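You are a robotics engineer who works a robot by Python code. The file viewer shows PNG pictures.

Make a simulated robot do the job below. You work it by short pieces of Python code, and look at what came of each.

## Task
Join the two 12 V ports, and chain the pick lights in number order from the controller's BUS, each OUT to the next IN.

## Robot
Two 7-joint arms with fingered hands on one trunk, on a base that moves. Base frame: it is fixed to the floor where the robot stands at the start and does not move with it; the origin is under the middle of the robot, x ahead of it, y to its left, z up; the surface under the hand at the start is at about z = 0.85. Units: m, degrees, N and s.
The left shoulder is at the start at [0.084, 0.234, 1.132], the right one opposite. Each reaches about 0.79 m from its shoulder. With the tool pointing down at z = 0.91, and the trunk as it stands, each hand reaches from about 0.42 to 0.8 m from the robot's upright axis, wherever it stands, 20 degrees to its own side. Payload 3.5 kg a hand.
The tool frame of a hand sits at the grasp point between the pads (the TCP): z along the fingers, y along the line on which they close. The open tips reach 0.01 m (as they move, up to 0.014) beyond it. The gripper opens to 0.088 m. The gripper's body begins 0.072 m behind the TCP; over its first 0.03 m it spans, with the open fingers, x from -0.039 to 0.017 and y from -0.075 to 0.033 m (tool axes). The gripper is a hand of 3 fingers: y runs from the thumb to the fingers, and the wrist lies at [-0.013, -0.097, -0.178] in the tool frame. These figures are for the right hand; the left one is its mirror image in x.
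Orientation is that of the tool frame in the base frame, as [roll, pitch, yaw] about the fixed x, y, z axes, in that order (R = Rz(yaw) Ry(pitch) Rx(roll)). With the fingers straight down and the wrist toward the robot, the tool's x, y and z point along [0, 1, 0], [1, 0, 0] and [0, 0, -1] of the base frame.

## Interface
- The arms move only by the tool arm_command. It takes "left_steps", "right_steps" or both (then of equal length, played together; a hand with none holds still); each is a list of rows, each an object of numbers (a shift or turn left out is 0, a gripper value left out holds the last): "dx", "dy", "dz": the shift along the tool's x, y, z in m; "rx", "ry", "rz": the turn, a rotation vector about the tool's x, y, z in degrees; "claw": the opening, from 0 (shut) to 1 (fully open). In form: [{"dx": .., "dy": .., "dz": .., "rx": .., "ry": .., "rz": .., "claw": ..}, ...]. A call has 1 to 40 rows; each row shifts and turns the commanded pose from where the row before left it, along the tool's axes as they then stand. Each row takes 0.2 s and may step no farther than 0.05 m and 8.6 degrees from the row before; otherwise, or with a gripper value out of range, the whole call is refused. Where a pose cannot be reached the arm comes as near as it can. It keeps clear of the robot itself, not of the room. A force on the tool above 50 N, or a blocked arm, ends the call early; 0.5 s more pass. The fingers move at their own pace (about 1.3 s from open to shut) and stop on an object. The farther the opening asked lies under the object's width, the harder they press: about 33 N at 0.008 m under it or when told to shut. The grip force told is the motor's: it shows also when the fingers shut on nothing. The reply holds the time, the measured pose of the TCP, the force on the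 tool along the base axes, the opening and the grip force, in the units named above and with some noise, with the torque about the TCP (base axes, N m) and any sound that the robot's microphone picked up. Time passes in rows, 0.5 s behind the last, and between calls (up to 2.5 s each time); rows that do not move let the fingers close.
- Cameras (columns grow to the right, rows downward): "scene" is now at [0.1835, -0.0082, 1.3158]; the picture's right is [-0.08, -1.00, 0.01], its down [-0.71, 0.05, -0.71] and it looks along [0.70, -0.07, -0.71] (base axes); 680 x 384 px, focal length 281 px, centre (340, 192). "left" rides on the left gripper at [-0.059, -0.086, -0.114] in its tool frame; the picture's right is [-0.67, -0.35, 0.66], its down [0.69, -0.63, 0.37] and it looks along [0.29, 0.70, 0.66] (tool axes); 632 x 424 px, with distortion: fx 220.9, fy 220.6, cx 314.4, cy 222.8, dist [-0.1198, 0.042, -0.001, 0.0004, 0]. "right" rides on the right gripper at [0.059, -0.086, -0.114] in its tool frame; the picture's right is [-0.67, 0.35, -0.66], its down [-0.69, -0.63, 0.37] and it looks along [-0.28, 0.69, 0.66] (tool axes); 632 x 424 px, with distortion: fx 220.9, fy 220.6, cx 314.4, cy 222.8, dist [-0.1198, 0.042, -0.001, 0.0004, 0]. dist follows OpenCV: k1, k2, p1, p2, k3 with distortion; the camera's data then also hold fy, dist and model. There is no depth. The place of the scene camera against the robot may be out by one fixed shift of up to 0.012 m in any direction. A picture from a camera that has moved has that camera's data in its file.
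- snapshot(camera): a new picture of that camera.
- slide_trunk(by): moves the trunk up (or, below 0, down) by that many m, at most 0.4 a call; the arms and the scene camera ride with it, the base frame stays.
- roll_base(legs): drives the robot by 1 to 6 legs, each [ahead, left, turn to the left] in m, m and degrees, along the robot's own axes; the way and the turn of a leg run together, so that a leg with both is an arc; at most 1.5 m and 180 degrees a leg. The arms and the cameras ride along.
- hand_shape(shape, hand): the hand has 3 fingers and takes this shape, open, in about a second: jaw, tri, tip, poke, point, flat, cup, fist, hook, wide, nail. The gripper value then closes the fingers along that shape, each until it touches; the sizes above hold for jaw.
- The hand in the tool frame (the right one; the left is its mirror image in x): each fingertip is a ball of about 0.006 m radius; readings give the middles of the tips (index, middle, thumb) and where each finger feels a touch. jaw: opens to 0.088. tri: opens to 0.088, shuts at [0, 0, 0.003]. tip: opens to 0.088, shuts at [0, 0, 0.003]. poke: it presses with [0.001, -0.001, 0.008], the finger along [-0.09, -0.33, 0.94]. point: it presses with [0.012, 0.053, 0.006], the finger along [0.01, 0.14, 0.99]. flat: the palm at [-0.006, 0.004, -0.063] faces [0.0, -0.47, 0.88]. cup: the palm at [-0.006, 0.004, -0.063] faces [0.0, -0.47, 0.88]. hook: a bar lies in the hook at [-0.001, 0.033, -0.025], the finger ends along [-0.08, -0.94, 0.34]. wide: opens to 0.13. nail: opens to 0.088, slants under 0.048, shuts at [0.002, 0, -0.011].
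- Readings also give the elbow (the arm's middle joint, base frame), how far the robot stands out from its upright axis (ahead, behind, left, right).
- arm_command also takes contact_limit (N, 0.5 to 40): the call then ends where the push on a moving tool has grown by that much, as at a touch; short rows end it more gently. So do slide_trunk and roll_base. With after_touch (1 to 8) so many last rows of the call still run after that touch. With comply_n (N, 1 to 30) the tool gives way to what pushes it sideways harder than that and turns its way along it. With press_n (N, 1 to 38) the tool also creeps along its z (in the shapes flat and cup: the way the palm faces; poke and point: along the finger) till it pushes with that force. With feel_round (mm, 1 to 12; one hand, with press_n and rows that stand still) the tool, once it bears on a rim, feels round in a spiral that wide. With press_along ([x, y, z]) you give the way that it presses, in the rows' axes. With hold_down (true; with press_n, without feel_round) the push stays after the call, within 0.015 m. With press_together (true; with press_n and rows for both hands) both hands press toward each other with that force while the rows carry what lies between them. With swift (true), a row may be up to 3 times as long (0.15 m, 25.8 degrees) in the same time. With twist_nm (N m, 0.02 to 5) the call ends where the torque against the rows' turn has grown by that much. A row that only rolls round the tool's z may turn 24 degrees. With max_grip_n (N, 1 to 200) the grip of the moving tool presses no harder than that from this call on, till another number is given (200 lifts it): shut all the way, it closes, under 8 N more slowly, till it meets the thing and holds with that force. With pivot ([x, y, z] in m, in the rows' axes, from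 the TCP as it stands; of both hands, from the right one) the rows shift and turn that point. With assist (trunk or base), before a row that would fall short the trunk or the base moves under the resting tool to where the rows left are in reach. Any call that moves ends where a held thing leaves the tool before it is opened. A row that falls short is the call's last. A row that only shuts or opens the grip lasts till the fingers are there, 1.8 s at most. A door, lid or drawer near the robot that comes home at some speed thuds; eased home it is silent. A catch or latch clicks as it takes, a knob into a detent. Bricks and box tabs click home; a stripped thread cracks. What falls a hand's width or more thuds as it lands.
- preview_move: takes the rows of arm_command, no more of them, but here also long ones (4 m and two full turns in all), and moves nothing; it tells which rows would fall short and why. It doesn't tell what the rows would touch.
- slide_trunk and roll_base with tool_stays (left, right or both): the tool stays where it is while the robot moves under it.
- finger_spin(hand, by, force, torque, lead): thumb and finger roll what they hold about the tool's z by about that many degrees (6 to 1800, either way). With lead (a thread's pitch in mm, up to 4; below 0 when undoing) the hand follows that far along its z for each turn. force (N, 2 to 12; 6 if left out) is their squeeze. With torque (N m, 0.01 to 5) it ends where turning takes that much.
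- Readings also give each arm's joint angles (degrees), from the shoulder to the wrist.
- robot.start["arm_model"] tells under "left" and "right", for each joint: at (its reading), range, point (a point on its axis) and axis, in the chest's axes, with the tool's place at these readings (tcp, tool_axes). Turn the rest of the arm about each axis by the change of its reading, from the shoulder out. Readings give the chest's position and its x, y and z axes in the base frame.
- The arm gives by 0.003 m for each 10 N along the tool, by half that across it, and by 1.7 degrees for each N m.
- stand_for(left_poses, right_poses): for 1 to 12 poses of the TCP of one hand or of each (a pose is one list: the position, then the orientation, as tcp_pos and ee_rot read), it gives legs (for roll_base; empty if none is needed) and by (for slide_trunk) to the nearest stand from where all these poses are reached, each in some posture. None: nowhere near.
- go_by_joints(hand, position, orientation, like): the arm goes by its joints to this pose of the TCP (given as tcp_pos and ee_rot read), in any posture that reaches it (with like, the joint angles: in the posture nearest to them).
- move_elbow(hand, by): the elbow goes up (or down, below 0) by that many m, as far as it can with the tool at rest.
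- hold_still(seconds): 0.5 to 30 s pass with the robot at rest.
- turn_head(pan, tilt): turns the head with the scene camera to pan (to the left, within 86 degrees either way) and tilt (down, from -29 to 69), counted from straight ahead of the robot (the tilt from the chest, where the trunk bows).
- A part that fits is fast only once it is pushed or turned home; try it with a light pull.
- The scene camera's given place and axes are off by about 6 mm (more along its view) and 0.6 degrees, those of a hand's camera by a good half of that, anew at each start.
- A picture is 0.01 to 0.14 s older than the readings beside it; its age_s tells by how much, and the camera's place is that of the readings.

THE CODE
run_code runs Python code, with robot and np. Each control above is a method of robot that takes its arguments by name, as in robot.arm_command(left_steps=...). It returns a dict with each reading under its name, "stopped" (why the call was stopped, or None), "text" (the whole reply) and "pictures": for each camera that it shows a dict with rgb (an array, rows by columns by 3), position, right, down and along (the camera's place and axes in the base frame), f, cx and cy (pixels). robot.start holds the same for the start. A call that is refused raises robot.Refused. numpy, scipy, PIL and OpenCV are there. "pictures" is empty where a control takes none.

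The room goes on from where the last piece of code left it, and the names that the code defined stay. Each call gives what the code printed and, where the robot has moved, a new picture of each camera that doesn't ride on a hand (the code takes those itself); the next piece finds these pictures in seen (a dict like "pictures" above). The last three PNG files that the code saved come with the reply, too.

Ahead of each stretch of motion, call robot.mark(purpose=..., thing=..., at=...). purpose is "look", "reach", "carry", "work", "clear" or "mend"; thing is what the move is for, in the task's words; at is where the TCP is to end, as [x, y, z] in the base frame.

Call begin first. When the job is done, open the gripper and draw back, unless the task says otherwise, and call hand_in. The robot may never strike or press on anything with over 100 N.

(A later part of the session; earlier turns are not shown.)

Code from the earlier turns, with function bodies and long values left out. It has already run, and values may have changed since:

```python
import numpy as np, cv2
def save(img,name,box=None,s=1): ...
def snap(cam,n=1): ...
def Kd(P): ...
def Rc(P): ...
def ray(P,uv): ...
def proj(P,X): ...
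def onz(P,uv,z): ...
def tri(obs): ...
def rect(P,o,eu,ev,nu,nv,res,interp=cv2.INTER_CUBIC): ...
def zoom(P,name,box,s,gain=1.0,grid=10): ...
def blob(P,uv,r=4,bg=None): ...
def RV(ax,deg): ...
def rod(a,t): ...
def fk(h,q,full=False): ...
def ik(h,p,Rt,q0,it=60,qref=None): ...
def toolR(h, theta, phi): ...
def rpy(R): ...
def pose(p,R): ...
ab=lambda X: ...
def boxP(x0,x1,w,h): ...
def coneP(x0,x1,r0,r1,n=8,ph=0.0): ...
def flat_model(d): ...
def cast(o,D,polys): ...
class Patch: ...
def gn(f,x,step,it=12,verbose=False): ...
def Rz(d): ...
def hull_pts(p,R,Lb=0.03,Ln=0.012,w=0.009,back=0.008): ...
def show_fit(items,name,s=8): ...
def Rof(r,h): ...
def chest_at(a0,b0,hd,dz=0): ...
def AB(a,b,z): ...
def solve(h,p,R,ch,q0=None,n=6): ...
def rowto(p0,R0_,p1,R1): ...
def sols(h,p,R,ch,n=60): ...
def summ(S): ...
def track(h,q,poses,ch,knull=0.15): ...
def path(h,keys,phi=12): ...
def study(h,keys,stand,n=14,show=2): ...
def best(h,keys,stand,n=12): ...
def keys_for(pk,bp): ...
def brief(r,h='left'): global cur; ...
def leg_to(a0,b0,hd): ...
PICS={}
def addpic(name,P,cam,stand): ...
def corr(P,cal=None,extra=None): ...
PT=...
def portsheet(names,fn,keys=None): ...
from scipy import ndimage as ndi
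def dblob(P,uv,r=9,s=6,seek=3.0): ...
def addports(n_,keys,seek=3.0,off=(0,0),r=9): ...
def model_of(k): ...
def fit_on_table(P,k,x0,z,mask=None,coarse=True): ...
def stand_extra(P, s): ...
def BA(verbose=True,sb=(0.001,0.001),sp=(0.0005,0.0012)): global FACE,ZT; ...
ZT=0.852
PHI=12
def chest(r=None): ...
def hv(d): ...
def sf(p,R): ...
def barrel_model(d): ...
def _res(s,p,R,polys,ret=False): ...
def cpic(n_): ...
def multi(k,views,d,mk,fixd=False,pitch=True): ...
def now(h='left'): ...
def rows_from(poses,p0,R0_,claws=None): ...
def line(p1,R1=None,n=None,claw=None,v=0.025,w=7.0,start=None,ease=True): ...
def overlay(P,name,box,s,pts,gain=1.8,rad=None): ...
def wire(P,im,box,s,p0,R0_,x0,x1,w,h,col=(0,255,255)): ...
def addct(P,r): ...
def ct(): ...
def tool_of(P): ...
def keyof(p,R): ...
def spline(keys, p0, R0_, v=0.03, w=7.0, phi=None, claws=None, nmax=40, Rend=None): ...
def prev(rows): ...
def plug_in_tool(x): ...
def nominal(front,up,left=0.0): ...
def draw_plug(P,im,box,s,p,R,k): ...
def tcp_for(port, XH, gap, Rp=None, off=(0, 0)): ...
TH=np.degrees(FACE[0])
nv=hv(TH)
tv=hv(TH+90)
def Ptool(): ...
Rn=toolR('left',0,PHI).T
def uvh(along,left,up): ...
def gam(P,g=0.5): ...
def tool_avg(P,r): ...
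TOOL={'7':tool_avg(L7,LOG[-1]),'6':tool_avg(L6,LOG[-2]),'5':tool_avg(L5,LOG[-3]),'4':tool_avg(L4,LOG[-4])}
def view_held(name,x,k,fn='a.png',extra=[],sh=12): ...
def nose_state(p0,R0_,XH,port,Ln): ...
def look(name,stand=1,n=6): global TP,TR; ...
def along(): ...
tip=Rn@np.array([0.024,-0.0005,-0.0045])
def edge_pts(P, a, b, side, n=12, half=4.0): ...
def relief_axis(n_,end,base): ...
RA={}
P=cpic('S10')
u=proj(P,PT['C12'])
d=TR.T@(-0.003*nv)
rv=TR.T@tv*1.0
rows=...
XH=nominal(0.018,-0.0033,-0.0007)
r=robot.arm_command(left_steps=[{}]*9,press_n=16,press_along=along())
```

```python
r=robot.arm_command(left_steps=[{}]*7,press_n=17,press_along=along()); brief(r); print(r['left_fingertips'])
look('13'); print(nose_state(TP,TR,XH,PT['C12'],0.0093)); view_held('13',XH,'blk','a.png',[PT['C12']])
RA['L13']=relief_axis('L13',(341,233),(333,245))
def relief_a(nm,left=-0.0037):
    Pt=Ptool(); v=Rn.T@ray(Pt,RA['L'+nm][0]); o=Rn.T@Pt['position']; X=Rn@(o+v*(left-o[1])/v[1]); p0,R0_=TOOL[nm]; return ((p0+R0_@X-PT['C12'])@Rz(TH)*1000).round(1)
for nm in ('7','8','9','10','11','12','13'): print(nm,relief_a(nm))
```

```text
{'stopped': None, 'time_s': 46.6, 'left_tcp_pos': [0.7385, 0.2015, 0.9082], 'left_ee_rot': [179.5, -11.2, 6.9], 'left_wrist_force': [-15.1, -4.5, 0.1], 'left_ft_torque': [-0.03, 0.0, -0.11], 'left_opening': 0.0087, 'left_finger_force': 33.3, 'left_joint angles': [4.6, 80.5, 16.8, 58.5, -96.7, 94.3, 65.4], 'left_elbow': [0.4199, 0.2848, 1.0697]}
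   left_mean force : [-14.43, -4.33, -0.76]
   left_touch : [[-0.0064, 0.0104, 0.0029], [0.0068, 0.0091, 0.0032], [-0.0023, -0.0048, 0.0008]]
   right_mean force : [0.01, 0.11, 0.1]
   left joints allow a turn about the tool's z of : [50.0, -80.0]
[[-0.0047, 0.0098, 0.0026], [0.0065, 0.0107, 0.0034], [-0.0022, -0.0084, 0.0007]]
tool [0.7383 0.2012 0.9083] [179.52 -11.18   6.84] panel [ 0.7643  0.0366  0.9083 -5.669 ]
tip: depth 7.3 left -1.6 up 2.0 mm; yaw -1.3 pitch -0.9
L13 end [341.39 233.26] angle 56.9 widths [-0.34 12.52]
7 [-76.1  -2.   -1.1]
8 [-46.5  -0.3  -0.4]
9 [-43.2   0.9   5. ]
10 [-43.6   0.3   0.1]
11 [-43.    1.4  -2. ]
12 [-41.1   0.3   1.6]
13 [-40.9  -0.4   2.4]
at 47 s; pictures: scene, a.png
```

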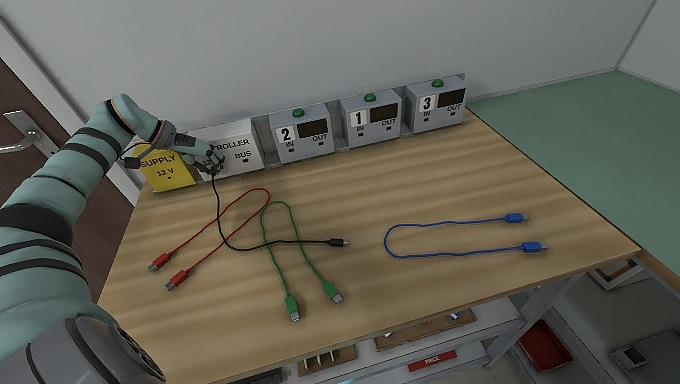

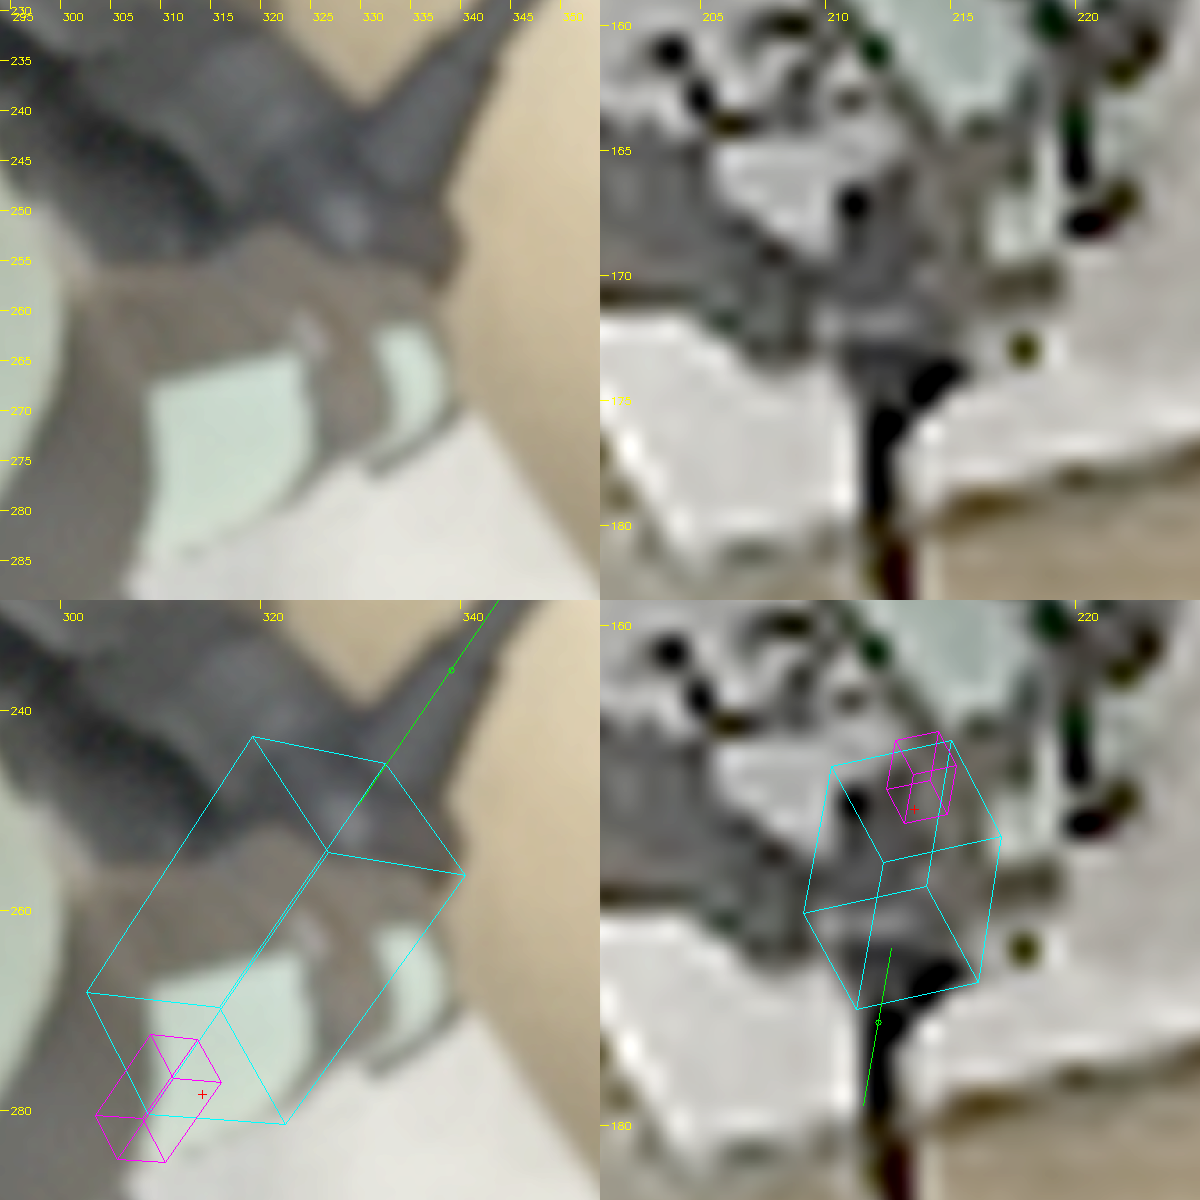

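```python
p1=TP-0.004*nv; p2=TP-0.018*nv+[0,0,0.03]
robot.mark(purpose='clear',thing='black plug in the controller 12 V port',at=[float(v) for v in p2])
rows=line(p1,TR,n=1,start=(TP,TR))+rows_from([(p1,TR)]*3,p1,TR,[0.25,0.36,0.4])+line(p2,TR,n=4,start=(p1,TR))
r=robot.arm_command(left_steps=rows); brief(r); print(r['left_fingertips'])
look('14')
P=cpic('L14'); uv=np.round(proj(P,PT['C12']-0.015*nv)); box=(uv[0]-50,uv[1]-50,uv[0]+50,uv[1]+50)
im=zoom(gam(P,0.7),None,box,7,1.5); im2=im.copy(); draw_plug(P,im2,box,7,PT['C12']-0.005*nv,Rz(TH),'blk'); save(np.hstack([im,im2]),'a.png')
zoom(PICS['S14'],'b.png',(130,120,410,330),5,1.4,grid=20)
```

```text
{'stopped': None, 'time_s': 50.1, 'left_tcp_pos': [0.7278, 0.2014, 0.9345], 'left_ee_rot': [179.5, -11.2, 6.9], 'left_wrist_force': [-0.5, -0.7, 0.5], 'left_ft_torque': [-0.02, 0.0, -0.01], 'left_opening': 0.034, 'left_finger_force': 0.1, 'left_joint angles': [-3.5, 82.7, 24.7, 64.6, -95.1, 94.9, 69.3], 'left_elbow': [0.4069, 0.3007, 1.0839]}
   left joints allow a turn about the tool's z of : [290.0, -80.0]
[[-0.0048, 0.0223, 0.0029], [0.0091, 0.0238, 0.0019], [-0.0002, -0.025, 0.0029]]
tool [0.7274 0.2009 0.9353] [179.53 -11.19   6.82] panel [ 0.7536  0.0386  0.9353 -5.6844]
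at 50 s; pictures: scene, a.png, b.png
```

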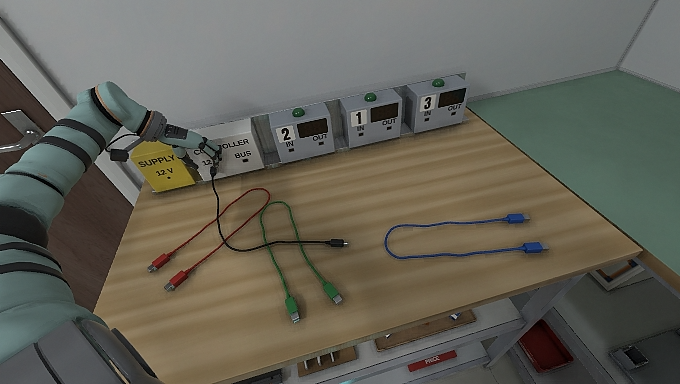

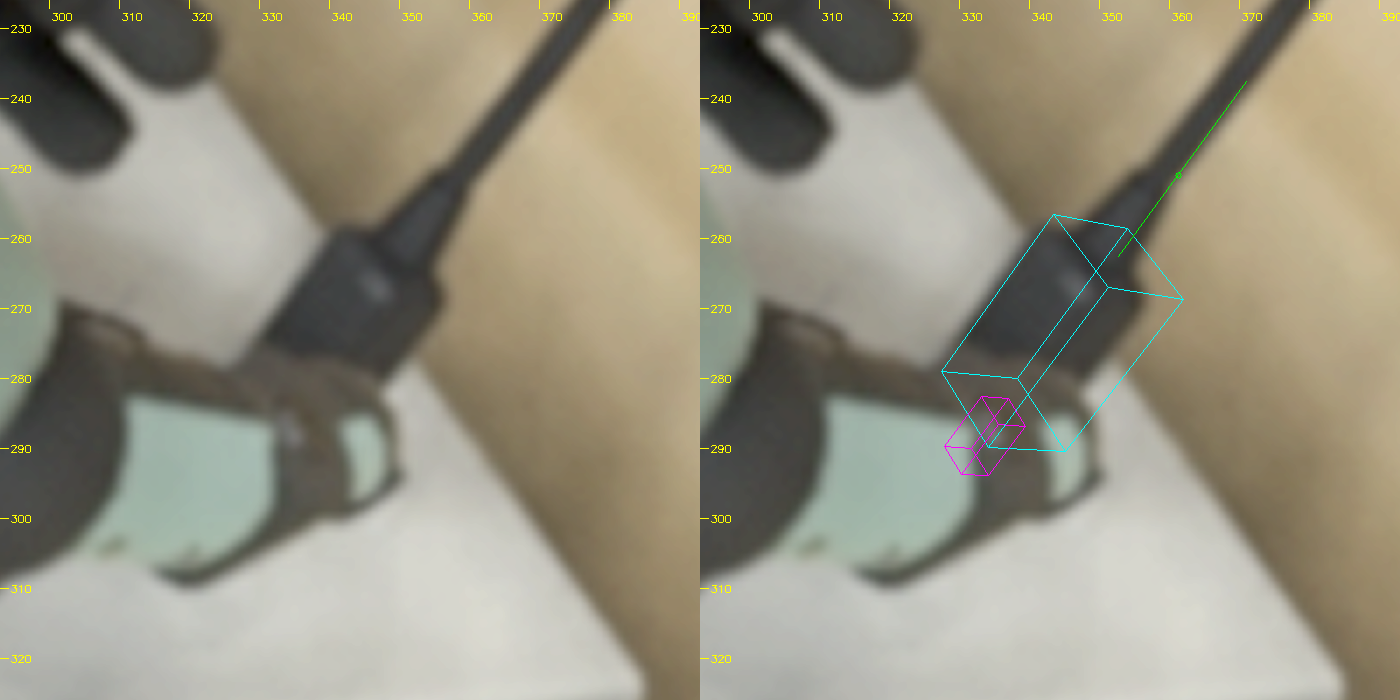

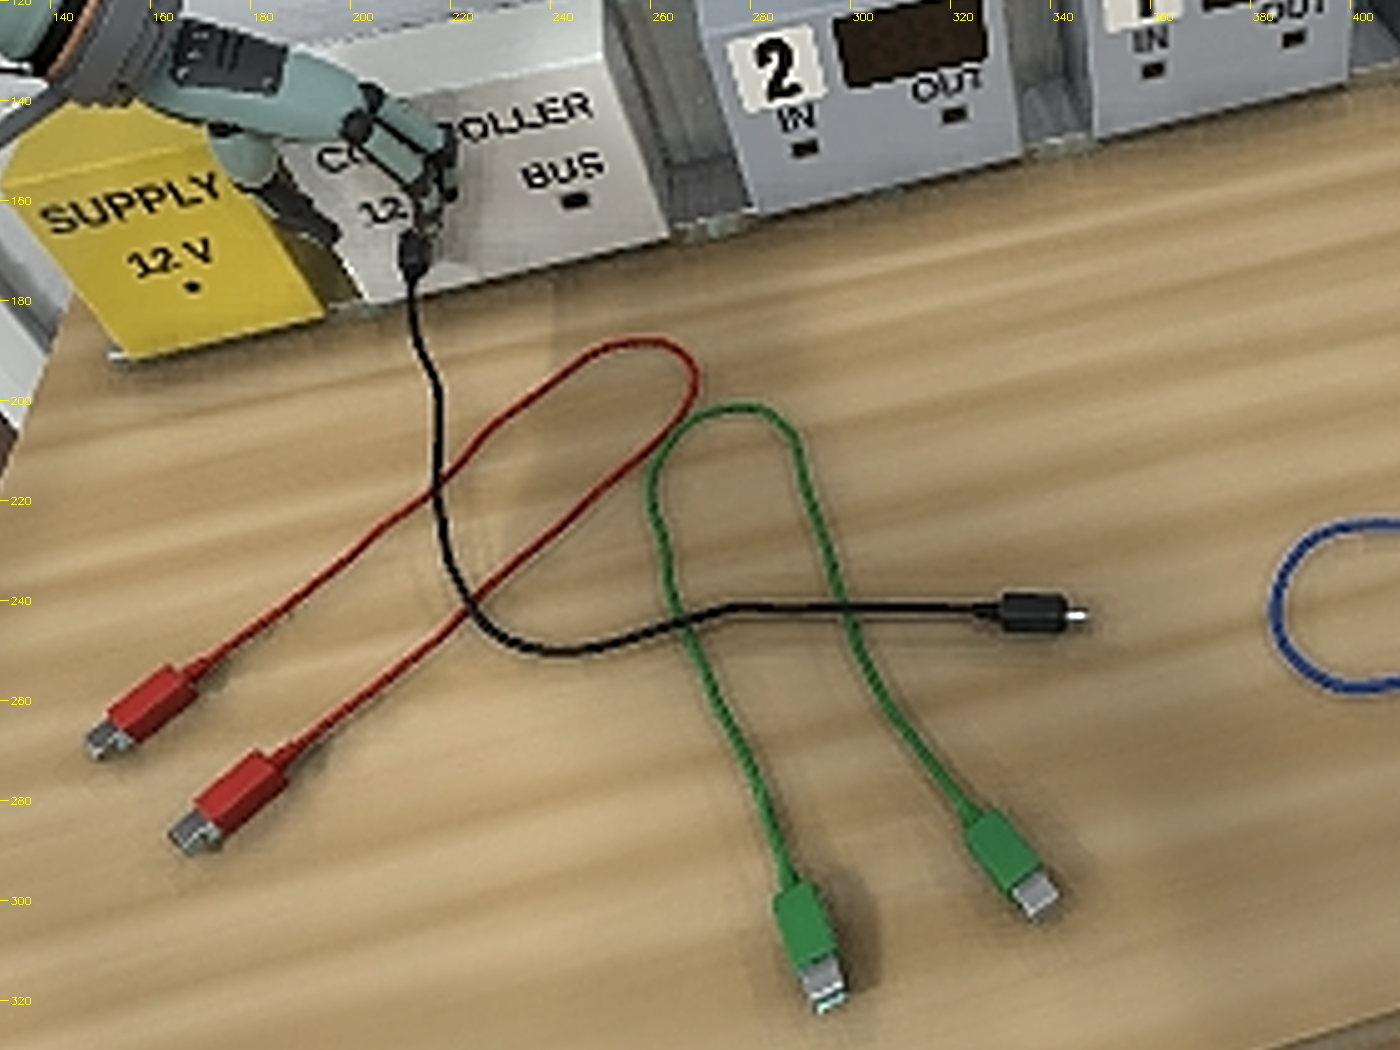

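```python
def fit_on_table(P,k,x0,z,mask=None,coarse=True):
    md=model_of(k); x=np.array(x0,float); sig=0.5 if P['cam']=='S' else 0.8
    if coarse:
        pa=Patch(P,hull_pts(np.r_[x[:2],z],Rz(x[2]),0.026,w=0.014,Ln=0.018,back=0.012),sig=sig*1.5,ss=2,mask=mask)
        c=[(np.sum(pa.res(np.r_[x[:2]+[dx,dy],z],Rz(x[2]),md)**2),dx,dy) for dx in np.arange(-.009,.0091,.003) for dy in np.arange(-.009,.0091,.003)]
        x[:2]+=min(c)[1:]
    for _ in range(2):
        pa=Patch(P,hull_pts(np.r_[x[:2],z],Rz(x[2]),0.026),sig=sig,ss=3,mask=mask); pa.zt=ZT
        x,e=gn(lambda x: pa.res(np.r_[x[:2],z],Rz(x[2]),md),x,[3e-4,3e-4,1],8)
    return x,e,(pa,np.r_[x[:2],z],Rz(x[2]),md)
def locate(n_,k,uv_front,uv_back,z):
    P=cpic(n_); f=onz(P,uv_front,z); b=onz(P,uv_back,z); a=np.degrees(np.arctan2(*(f-b)[1::-1]))
    x,e,it=fit_on_table(P,k,[f[0],f[1],a],z); print(n_,k,'front',x.round(4),'panel',ab(np.r_[x[:2],z]),round(x[2]-TH,1),'res',round(e,1)); return x,it
DB=np.array([0.0245,0.0125,0.0125,0.009,0.0055,0.002])
addports('S14',['S12','BUS','2IN','2OUT','1IN','1OUT','3IN','3OUT']); D=BA(0)
xb,it=locate('S14','blk',(343.3,242.8),(330,242),0.857); show_fit([it],'a.png')
fb=np.r_[xb[:2],0.857]; pk=fb-0.017*hv(xb[2]); kk=keyof(pk,toolR('left',xb[2],PHI)); print(kk)
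path_=[(0.715,0.03,0.955,-9),(0.63,-0.08,0.96,-50),(kk[0],kk[1],0.905,kk[3])]
prev(spline(path_,TP,TR))
robot.mark(purpose='reach',thing='black 12 V cable, second plug',at=[float(pk[0]),float(pk[1]),0.861])
rows=spline(path_[:1],TP,TR)
r=robot.arm_command(left_steps=rows); brief(r); look('15')
P=cpic('L15'); uv=np.round(proj(P,PT['C12']-0.015*nv)); box=(uv[0]-40,uv[1]-40,uv[0]+40,uv[1]+40)
im=zoom(gam(P,0.7),None,box,9,1.5); im2=im.copy(); draw_plug(P,im2,box,9,PT['C12']-0.005*nv,Rz(TH),'blk'); save(np.hstack([im,im2]),'b.png')
```

```text
S14 blk front [  0.5273  -0.1139 -97.6908] panel [ 0.4901 -0.2254  0.857 ] -110.2 res 8.7
[   0.49593909   -0.2094538     0.857      -110.19734557]
19 rows: every row is in reach
{'stopped': None, 'time_s': 51.5, 'left_tcp_pos': [0.6905, 0.1838, 0.955], 'left_ee_rot': [-179.9, -12.1, 3.8], 'left_wrist_force': [-0.8, 0.4, 0.6], 'left_ft_torque': [-0.05, -0.01, 0.03], 'left_opening': 0.034, 'left_finger_force': 0.0, 'left_joint angles': [-16.0, 80.6, 38.1, 78.6, -96.2, 94.8, 75.0], 'left_elbow': [0.3733, 0.3182, 1.086]}
   left joints allow a turn about the tool's z of : [360.0, -80.0]
tool [0.691  0.1837 0.9554] [-179.9   -12.15    3.79] panel [ 0.7144  0.0297  0.9554 -8.717 ]
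at 51 s; pictures: scene, a.png, b.png
```

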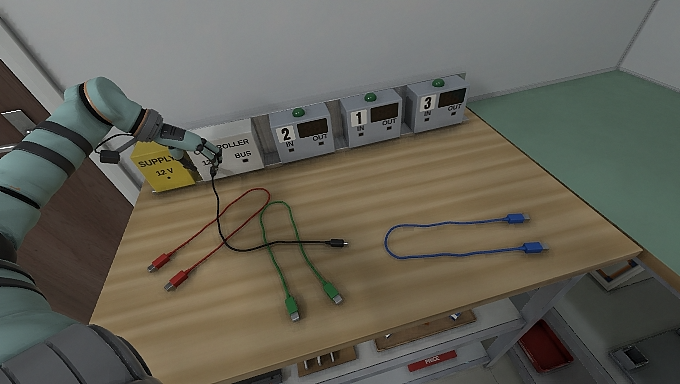

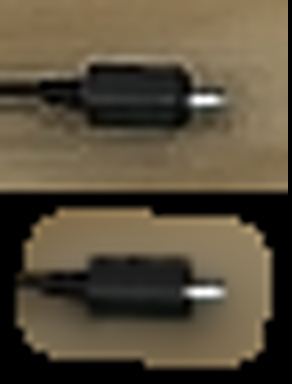

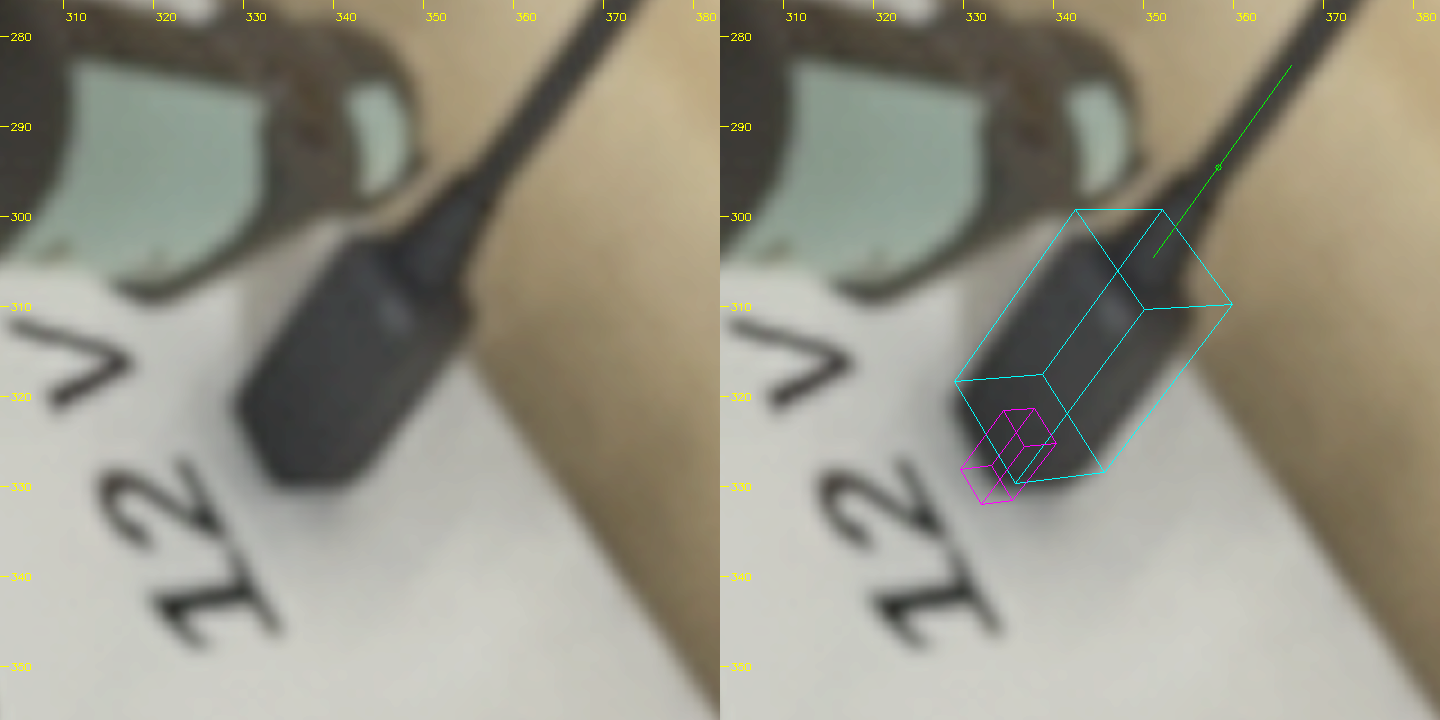

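```python
portsheet(['L15','L14','L11'],'a.png',['S12','BUS','2IN','2OUT','1IN','1OUT'])
zoom(PICS['L15'],'b.png',(0,0,632,424),2,1.5,grid=50)
```

```text
at 51 s; pictures: a.png, b.png
```

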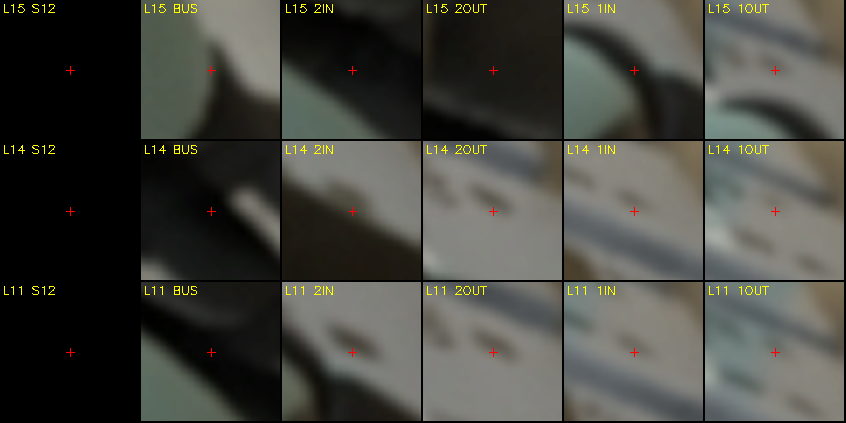

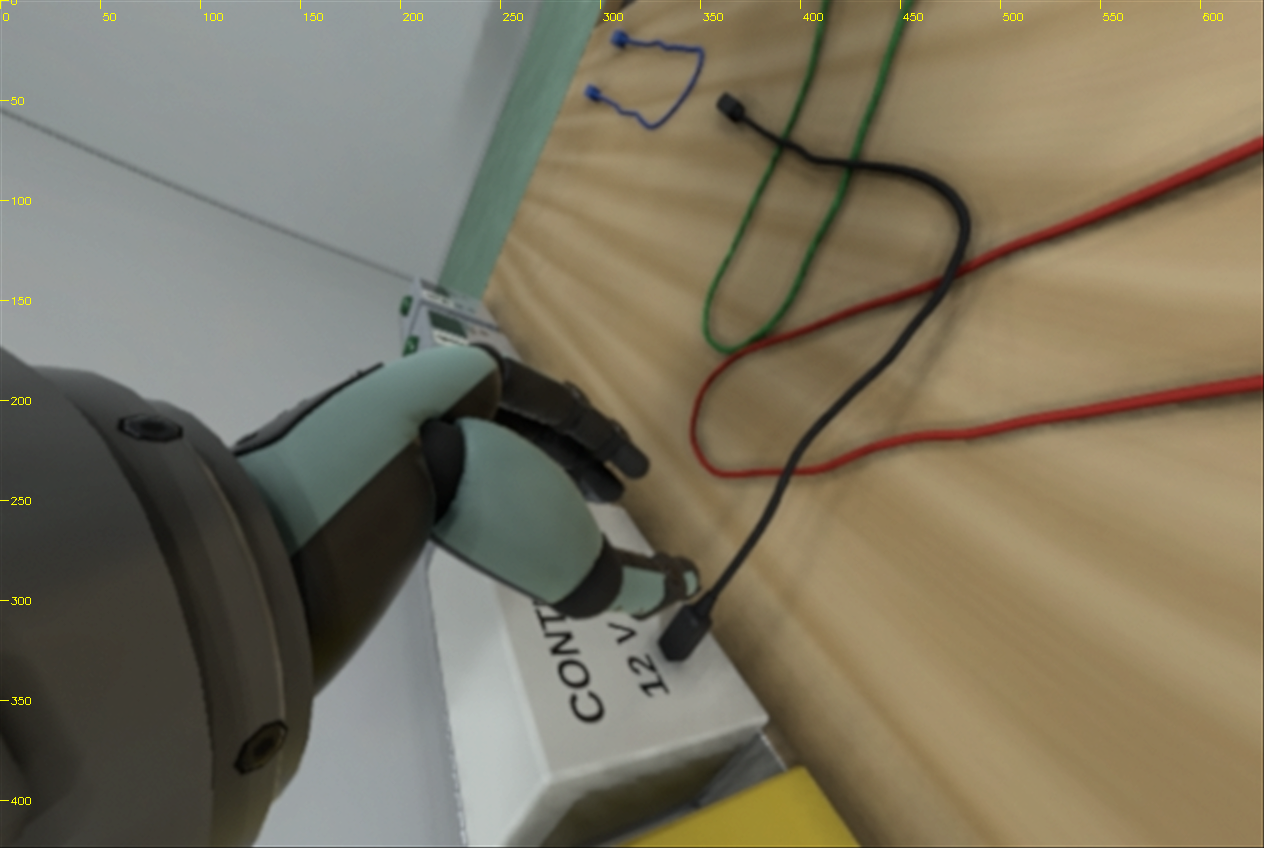

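```python
def face_img(P,port,l0,l1,u0,u1,res=0.0002):
    return rect(P,port+l1*tv+[0,0,u1],-tv,[0,0,-1],int((l1-l0)/res),int((u1-u0)/res),res)
A=face_img(cpic('L7'),PT['C12'],-0.02,0.04,-0.04,0.06); B=face_img(cpic('L15'),PT['C12'],-0.02,0.04,-0.04,0.06)
T=A[130:255,80:195].mean(2).astype(np.float32); m=cv2.matchTemplate(B.mean(2).astype(np.float32),T,cv2.TM_CCOEFF_NORMED); iy,ix=np.unravel_index(m.argmax(),m.shape); print((ix-80)*0.2,(iy-130)*0.2,m.max())
save(np.hstack([A,B]),'a.png',s=2)
port15=PT['C12']-tv*(ix-80)*0.0002-np.array([0,0,(iy-130)*0.0002])
P=cpic('L15'); pa=Patch(P,hull_pts(port15-0.002*nv,Rz(TH),0.026,Ln=0.002),sig=0.8,ss=4,pad=2)
yy,xx=np.mgrid[0:424,0:632]; mask=~((yy<301.5)&(xx<350))&~((xx>345)&(yy>300)&(xx-355>-(yy-314)*-0.7)&False); pa.m&=mask[pa.box[1]:pa.box[3],pa.box[0]:pa.box[2]]
def f(x): 
    md=barrel_model([x[3],x[4],x[4],0.009,0.0055,0.002]); return pa.res(port15-x[0]*nv,Rz(TH+x[1])@RV([0,1,0],x[2]),[md[0],md[2],md[3]])
x,e=gn(f,[0.002,0,0,0.024,0.012],[2e-4,.5,.5,3e-4,3e-4],15); print(x.round(4),e)
md=barrel_model([x[3],x[4],x[4],0.009,0.0055,0.002]); show_fit([(pa,port15-x[0]*nv,Rz(TH+x[1])@RV([0,1,0],x[2]),[md[0],md[2],md[3]])],'b.png')
```

```text
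0.8 0.2 0.969611
[ 0.0014 -1.24    0.7892  0.0252  0.0124] 7.412045169930658
at 51 s; pictures: a.png, b.png
```

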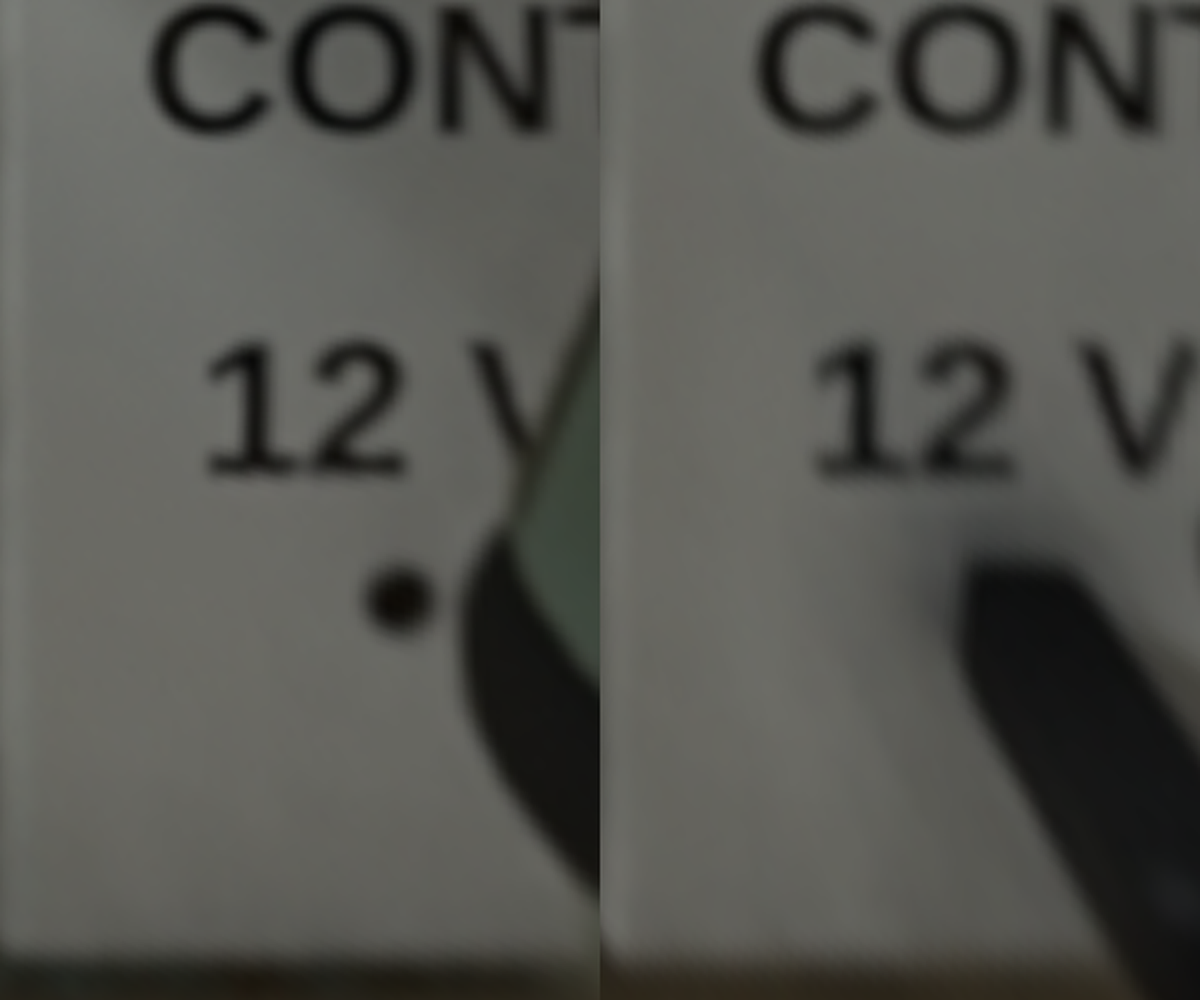

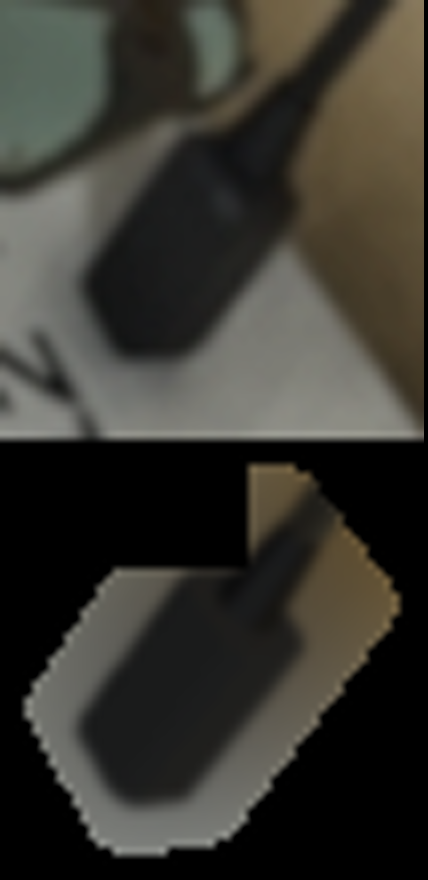

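```python
rows=spline([(0.64,-0.07,0.955,-48),(kk[0]+0.01,kk[1]+0.01,0.905,kk[3]+5),(kk[0],kk[1],0.882,kk[3])],TP,TR,v=0.035,claws=[0.4,0.37,0.36,0.36])
if prev(rows):
    r=robot.arm_command(left_steps=rows); brief(r); look('16')
    P=cpic('L16'); box=(290,200,400,310); im=zoom(gam(P,0.7),None,box,7,1.5); im2=im.copy(); draw_plug(P,im2,box,7,fb,Rz(xb[2]),'blk'); save(np.hstack([im,im2]),'a.png')
```

```text
18 rows: every row is in reach
{'stopped': None, 'time_s': 55.6, 'left_tcp_pos': [0.5278, -0.0988, 0.8811], 'left_ee_rot': [-179.8, -12.1, -98.0], 'left_wrist_force': [-0.9, -0.7, -0.3], 'left_ft_torque': [-0.01, 0.03, -0.01], 'left_opening': 0.0318, 'left_finger_force': 0.1, 'left_joint angles': [48.3, 72.1, -37.0, 101.2, -105.6, 122.5, 19.8], 'left_elbow': [0.501, 0.1722, 1.058]}
   left joints allow a turn about the tool's z of : [160.0, -140.0]
tool [ 0.5277 -0.0995  0.882 ] [-179.83  -12.09  -97.99] panel [   0.4936   -0.2114    0.882  -110.4935]
at 56 s; pictures: scene, a.png
```

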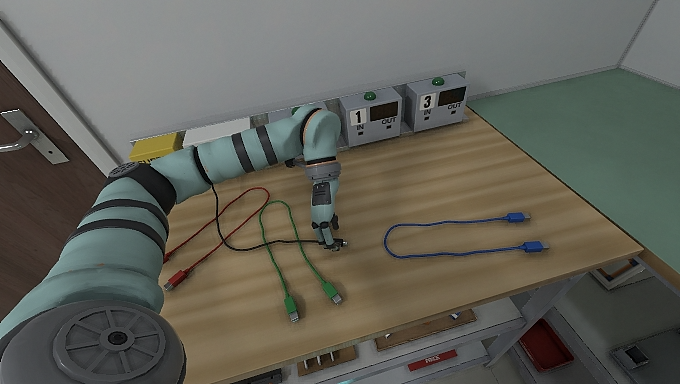

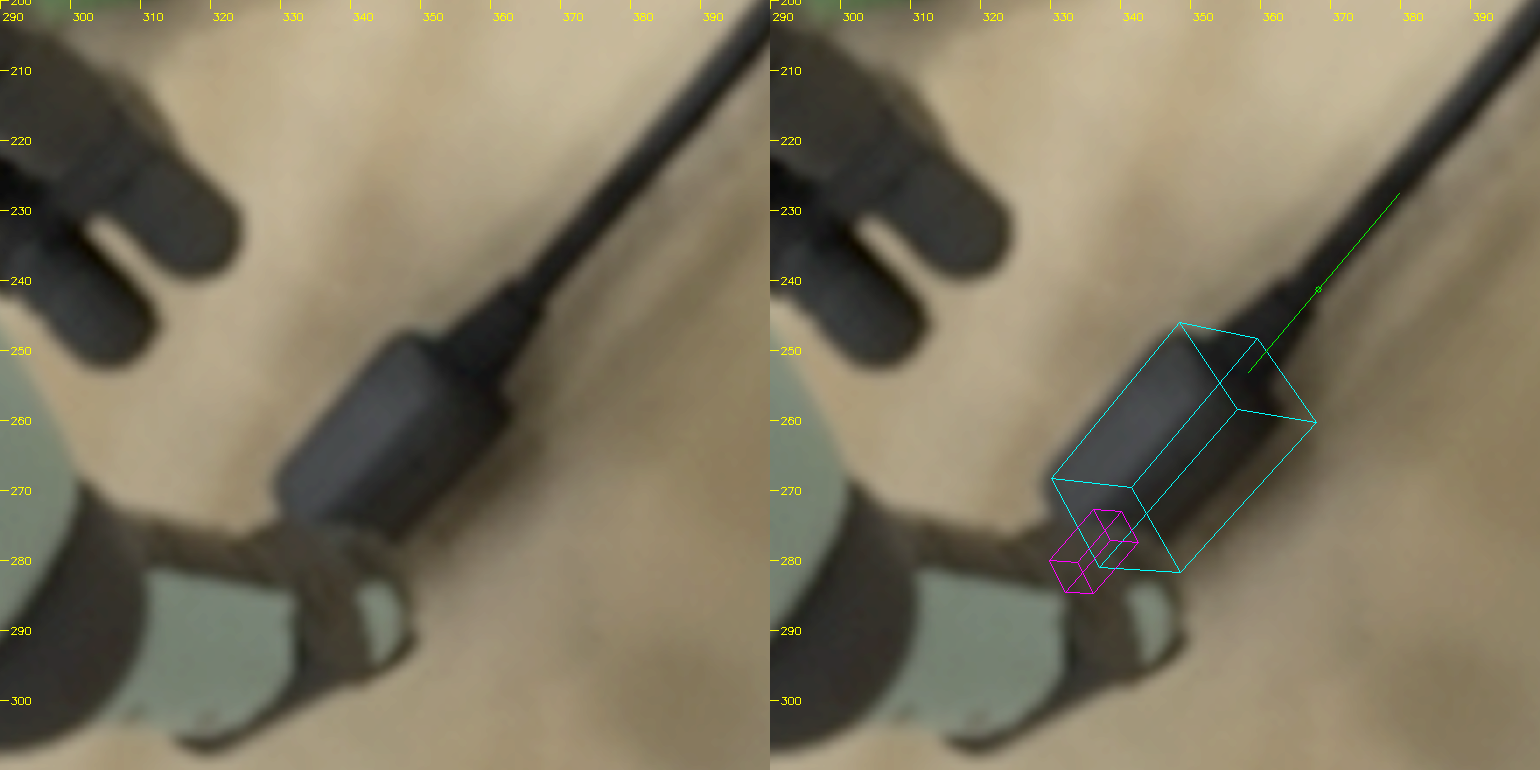

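```python
def polymask(*polys):
    m=np.ones((424,632),np.uint8)
    for pl_ in polys: cv2.fillPoly(m,[np.array(pl_,np.int32)],0)
    return m>0
M36=polymask([(270,230),(295,255),(306,270),(322,273),(330,271),(343,274),(351,282),(351,298),(320,311),(270,311)],[(270,190),(312,208),(327,230),(322,243),(315,252),(300,257),(270,240)])
def pick_target(n_,k,x0,z,back,mask=M36):
    # plug pose from the hand picture, taken against the averaged tool pose
    Pt=Ptool(); p0,R0_=TOOL[n_]; P=dict(Pt); P['rgb']=PICS['L'+n_]['rgb']; P['position']=p0+R0_@Pt['position']
    for kx in ('right','down','along'): P[kx]=R0_@Pt[kx]
    x,e,it=fit_on_table(P,k,x0,z,mask,coarse=False); show_fit([it],'a.png',7)
    print('front',x.round(4),'shift',((x[:2]-x0[:2])*1000).round(1),round(x[2]-x0[2],1),'res',round(e,1))
    return x,np.r_[x[:2],z]-back*hv(x[2])
x2,pk=pick_target('16','blk',xb,0.8572,0.0165)
```

```text
front [   0.5247   -0.1148 -100.0729] shift [-2.5 -0.8] -2.4 res 2.4
at 56 s; pictures: a.png
```

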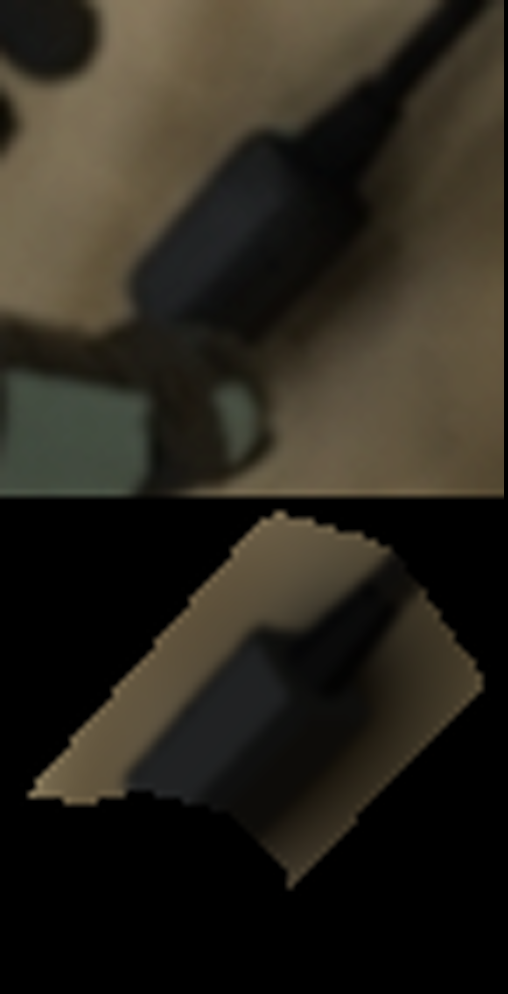

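```python
hd2=-99.0; fr=np.r_[(x2[:2]+xb[:2])/2+[0,-0.0003],0.0]; pk=fr-0.0165*hv(hd2)+0.001*hv(hd2+90); pk[2]=0.8612; Rg=toolR('left',hd2,PHI)
rows=line(pk,Rg,n=4,start=(TP,TR))+[{}]+[dict(claw=c_) for c_ in (0.29,0.23,0.18,0.12,0.0)]
r=robot.arm_command(left_steps=rows,max_grip_n=25); brief(r); print(r['left_fingertips']); look('17')
XH=nominal(0.0175,-0.0033,-0.001); view_held('17',XH,'blk','a.png')
```

```text
{'stopped': None, 'time_s': 58.6, 'left_tcp_pos': [0.5304, -0.0975, 0.8638], 'left_ee_rot': [-180.0, -12.0, -98.9], 'left_wrist_force': [-0.8, 1.0, 0.5], 'left_ft_torque': [0.01, 0.0, -0.02], 'left_opening': 0.0139, 'left_finger_force': 24.9, 'left_joint angles': [47.7, 71.0, -38.9, 99.4, -106.7, 121.4, 17.6], 'left_elbow': [0.5032, 0.1702, 1.0513]}
   left_mean force : [0.08, 0.01, -0.15]
   left_touch : [[-0.0001, 0.0104, 0.002], [0.0087, 0.0083, 0.0019], [0.0, -0.0041, 0.0008]]
   right_mean force : [-0.23, -0.1, 0.0]
   left joints allow a turn about the tool's z of : [150.0, -140.0]
[[-0.0012, 0.0131, 0.0032], [0.0104, 0.0118, 0.0016], [-0.0011, -0.0081, 0.0016]]
tool [ 0.5304 -0.0973  0.8632] [179.96 -12.08 -98.92] panel [   0.4968   -0.2098    0.8632 -111.4225]
at 59 s; pictures: scene, a.png
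```

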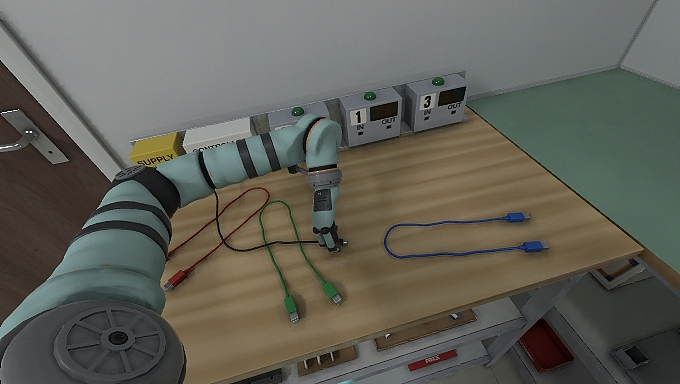

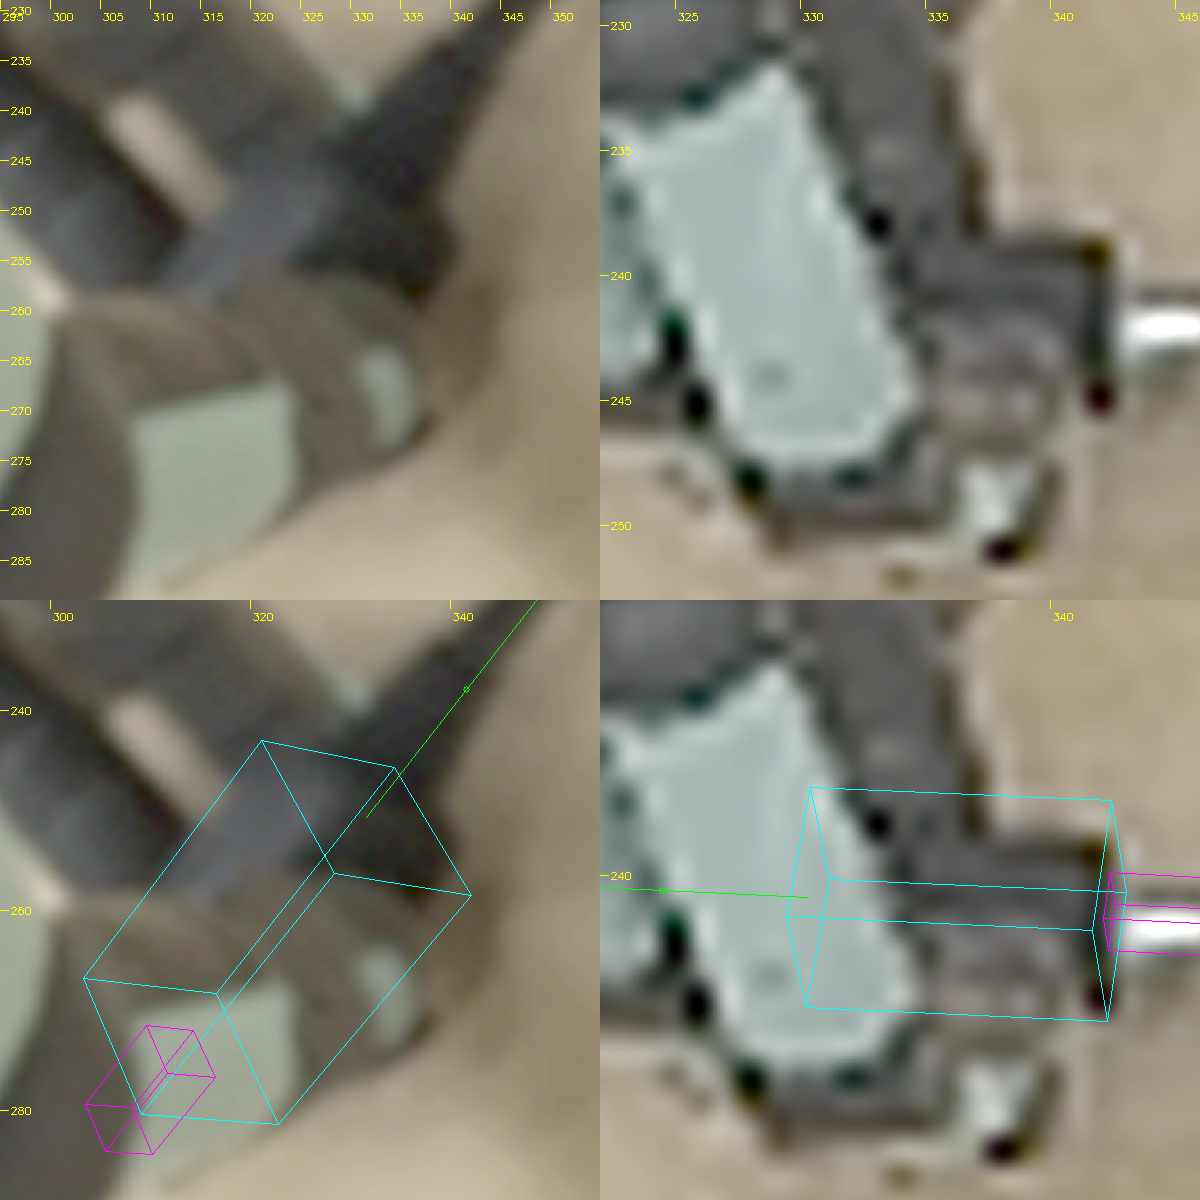

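```python
robot.mark(purpose='carry',thing='black 12 V cable, second plug, to the supply 12 V port',at=[float(v) for v in PT['S12']-0.02*nv])
k0=keyof(TP,TR)
rows=spline([(k0[0]+0.003,k0[1]+0.003,0.89,-110),(0.53,-0.17,0.935,-95)],TP,TR,v=0.025)
r=robot.arm_command(left_steps=rows,max_grip_n=33); brief(r); print(r['left_fingertips']); look('18')
view_held('18',XH,'blk','a.png',sh=16); RA['L18']=relief_axis('L18',(340,237),(331.5,248))
```

```text
{'stopped': None, 'time_s': 60.6, 'left_tcp_pos': [0.5531, -0.0497, 0.9343], 'left_ee_rot': [179.7, -11.9, -82.4], 'left_wrist_force': [-0.8, 0.5, -0.5], 'left_ft_torque': [0.02, 0.0, 0.0], 'left_opening': 0.011, 'left_finger_force': 32.6, 'left_joint angles': [39.0, 82.2, -23.1, 100.8, -97.1, 121.3, 27.1], 'left_elbow': [0.4799, 0.2217, 1.0896]}
   left_touch : [[-0.0053, 0.0099, 0.0028], [0.008, 0.0088, 0.0025], [0.0002, -0.006, 0.0011]]
   left joints allow a turn about the tool's z of : [160.0, -130.0]
[[-0.0052, 0.0112, 0.0031], [0.0088, 0.0118, 0.0024], [-0.0004, -0.0081, 0.0015]]
tool [ 0.5533 -0.051   0.9339] [179.67 -11.93 -82.4 ] panel [  0.5291  -0.1696   0.9339 -94.911 ]
L18 end [341.39 238.07] angle 53.3 widths [-0.33 12.87]
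at 61 s; pictures: scene, a.png
```

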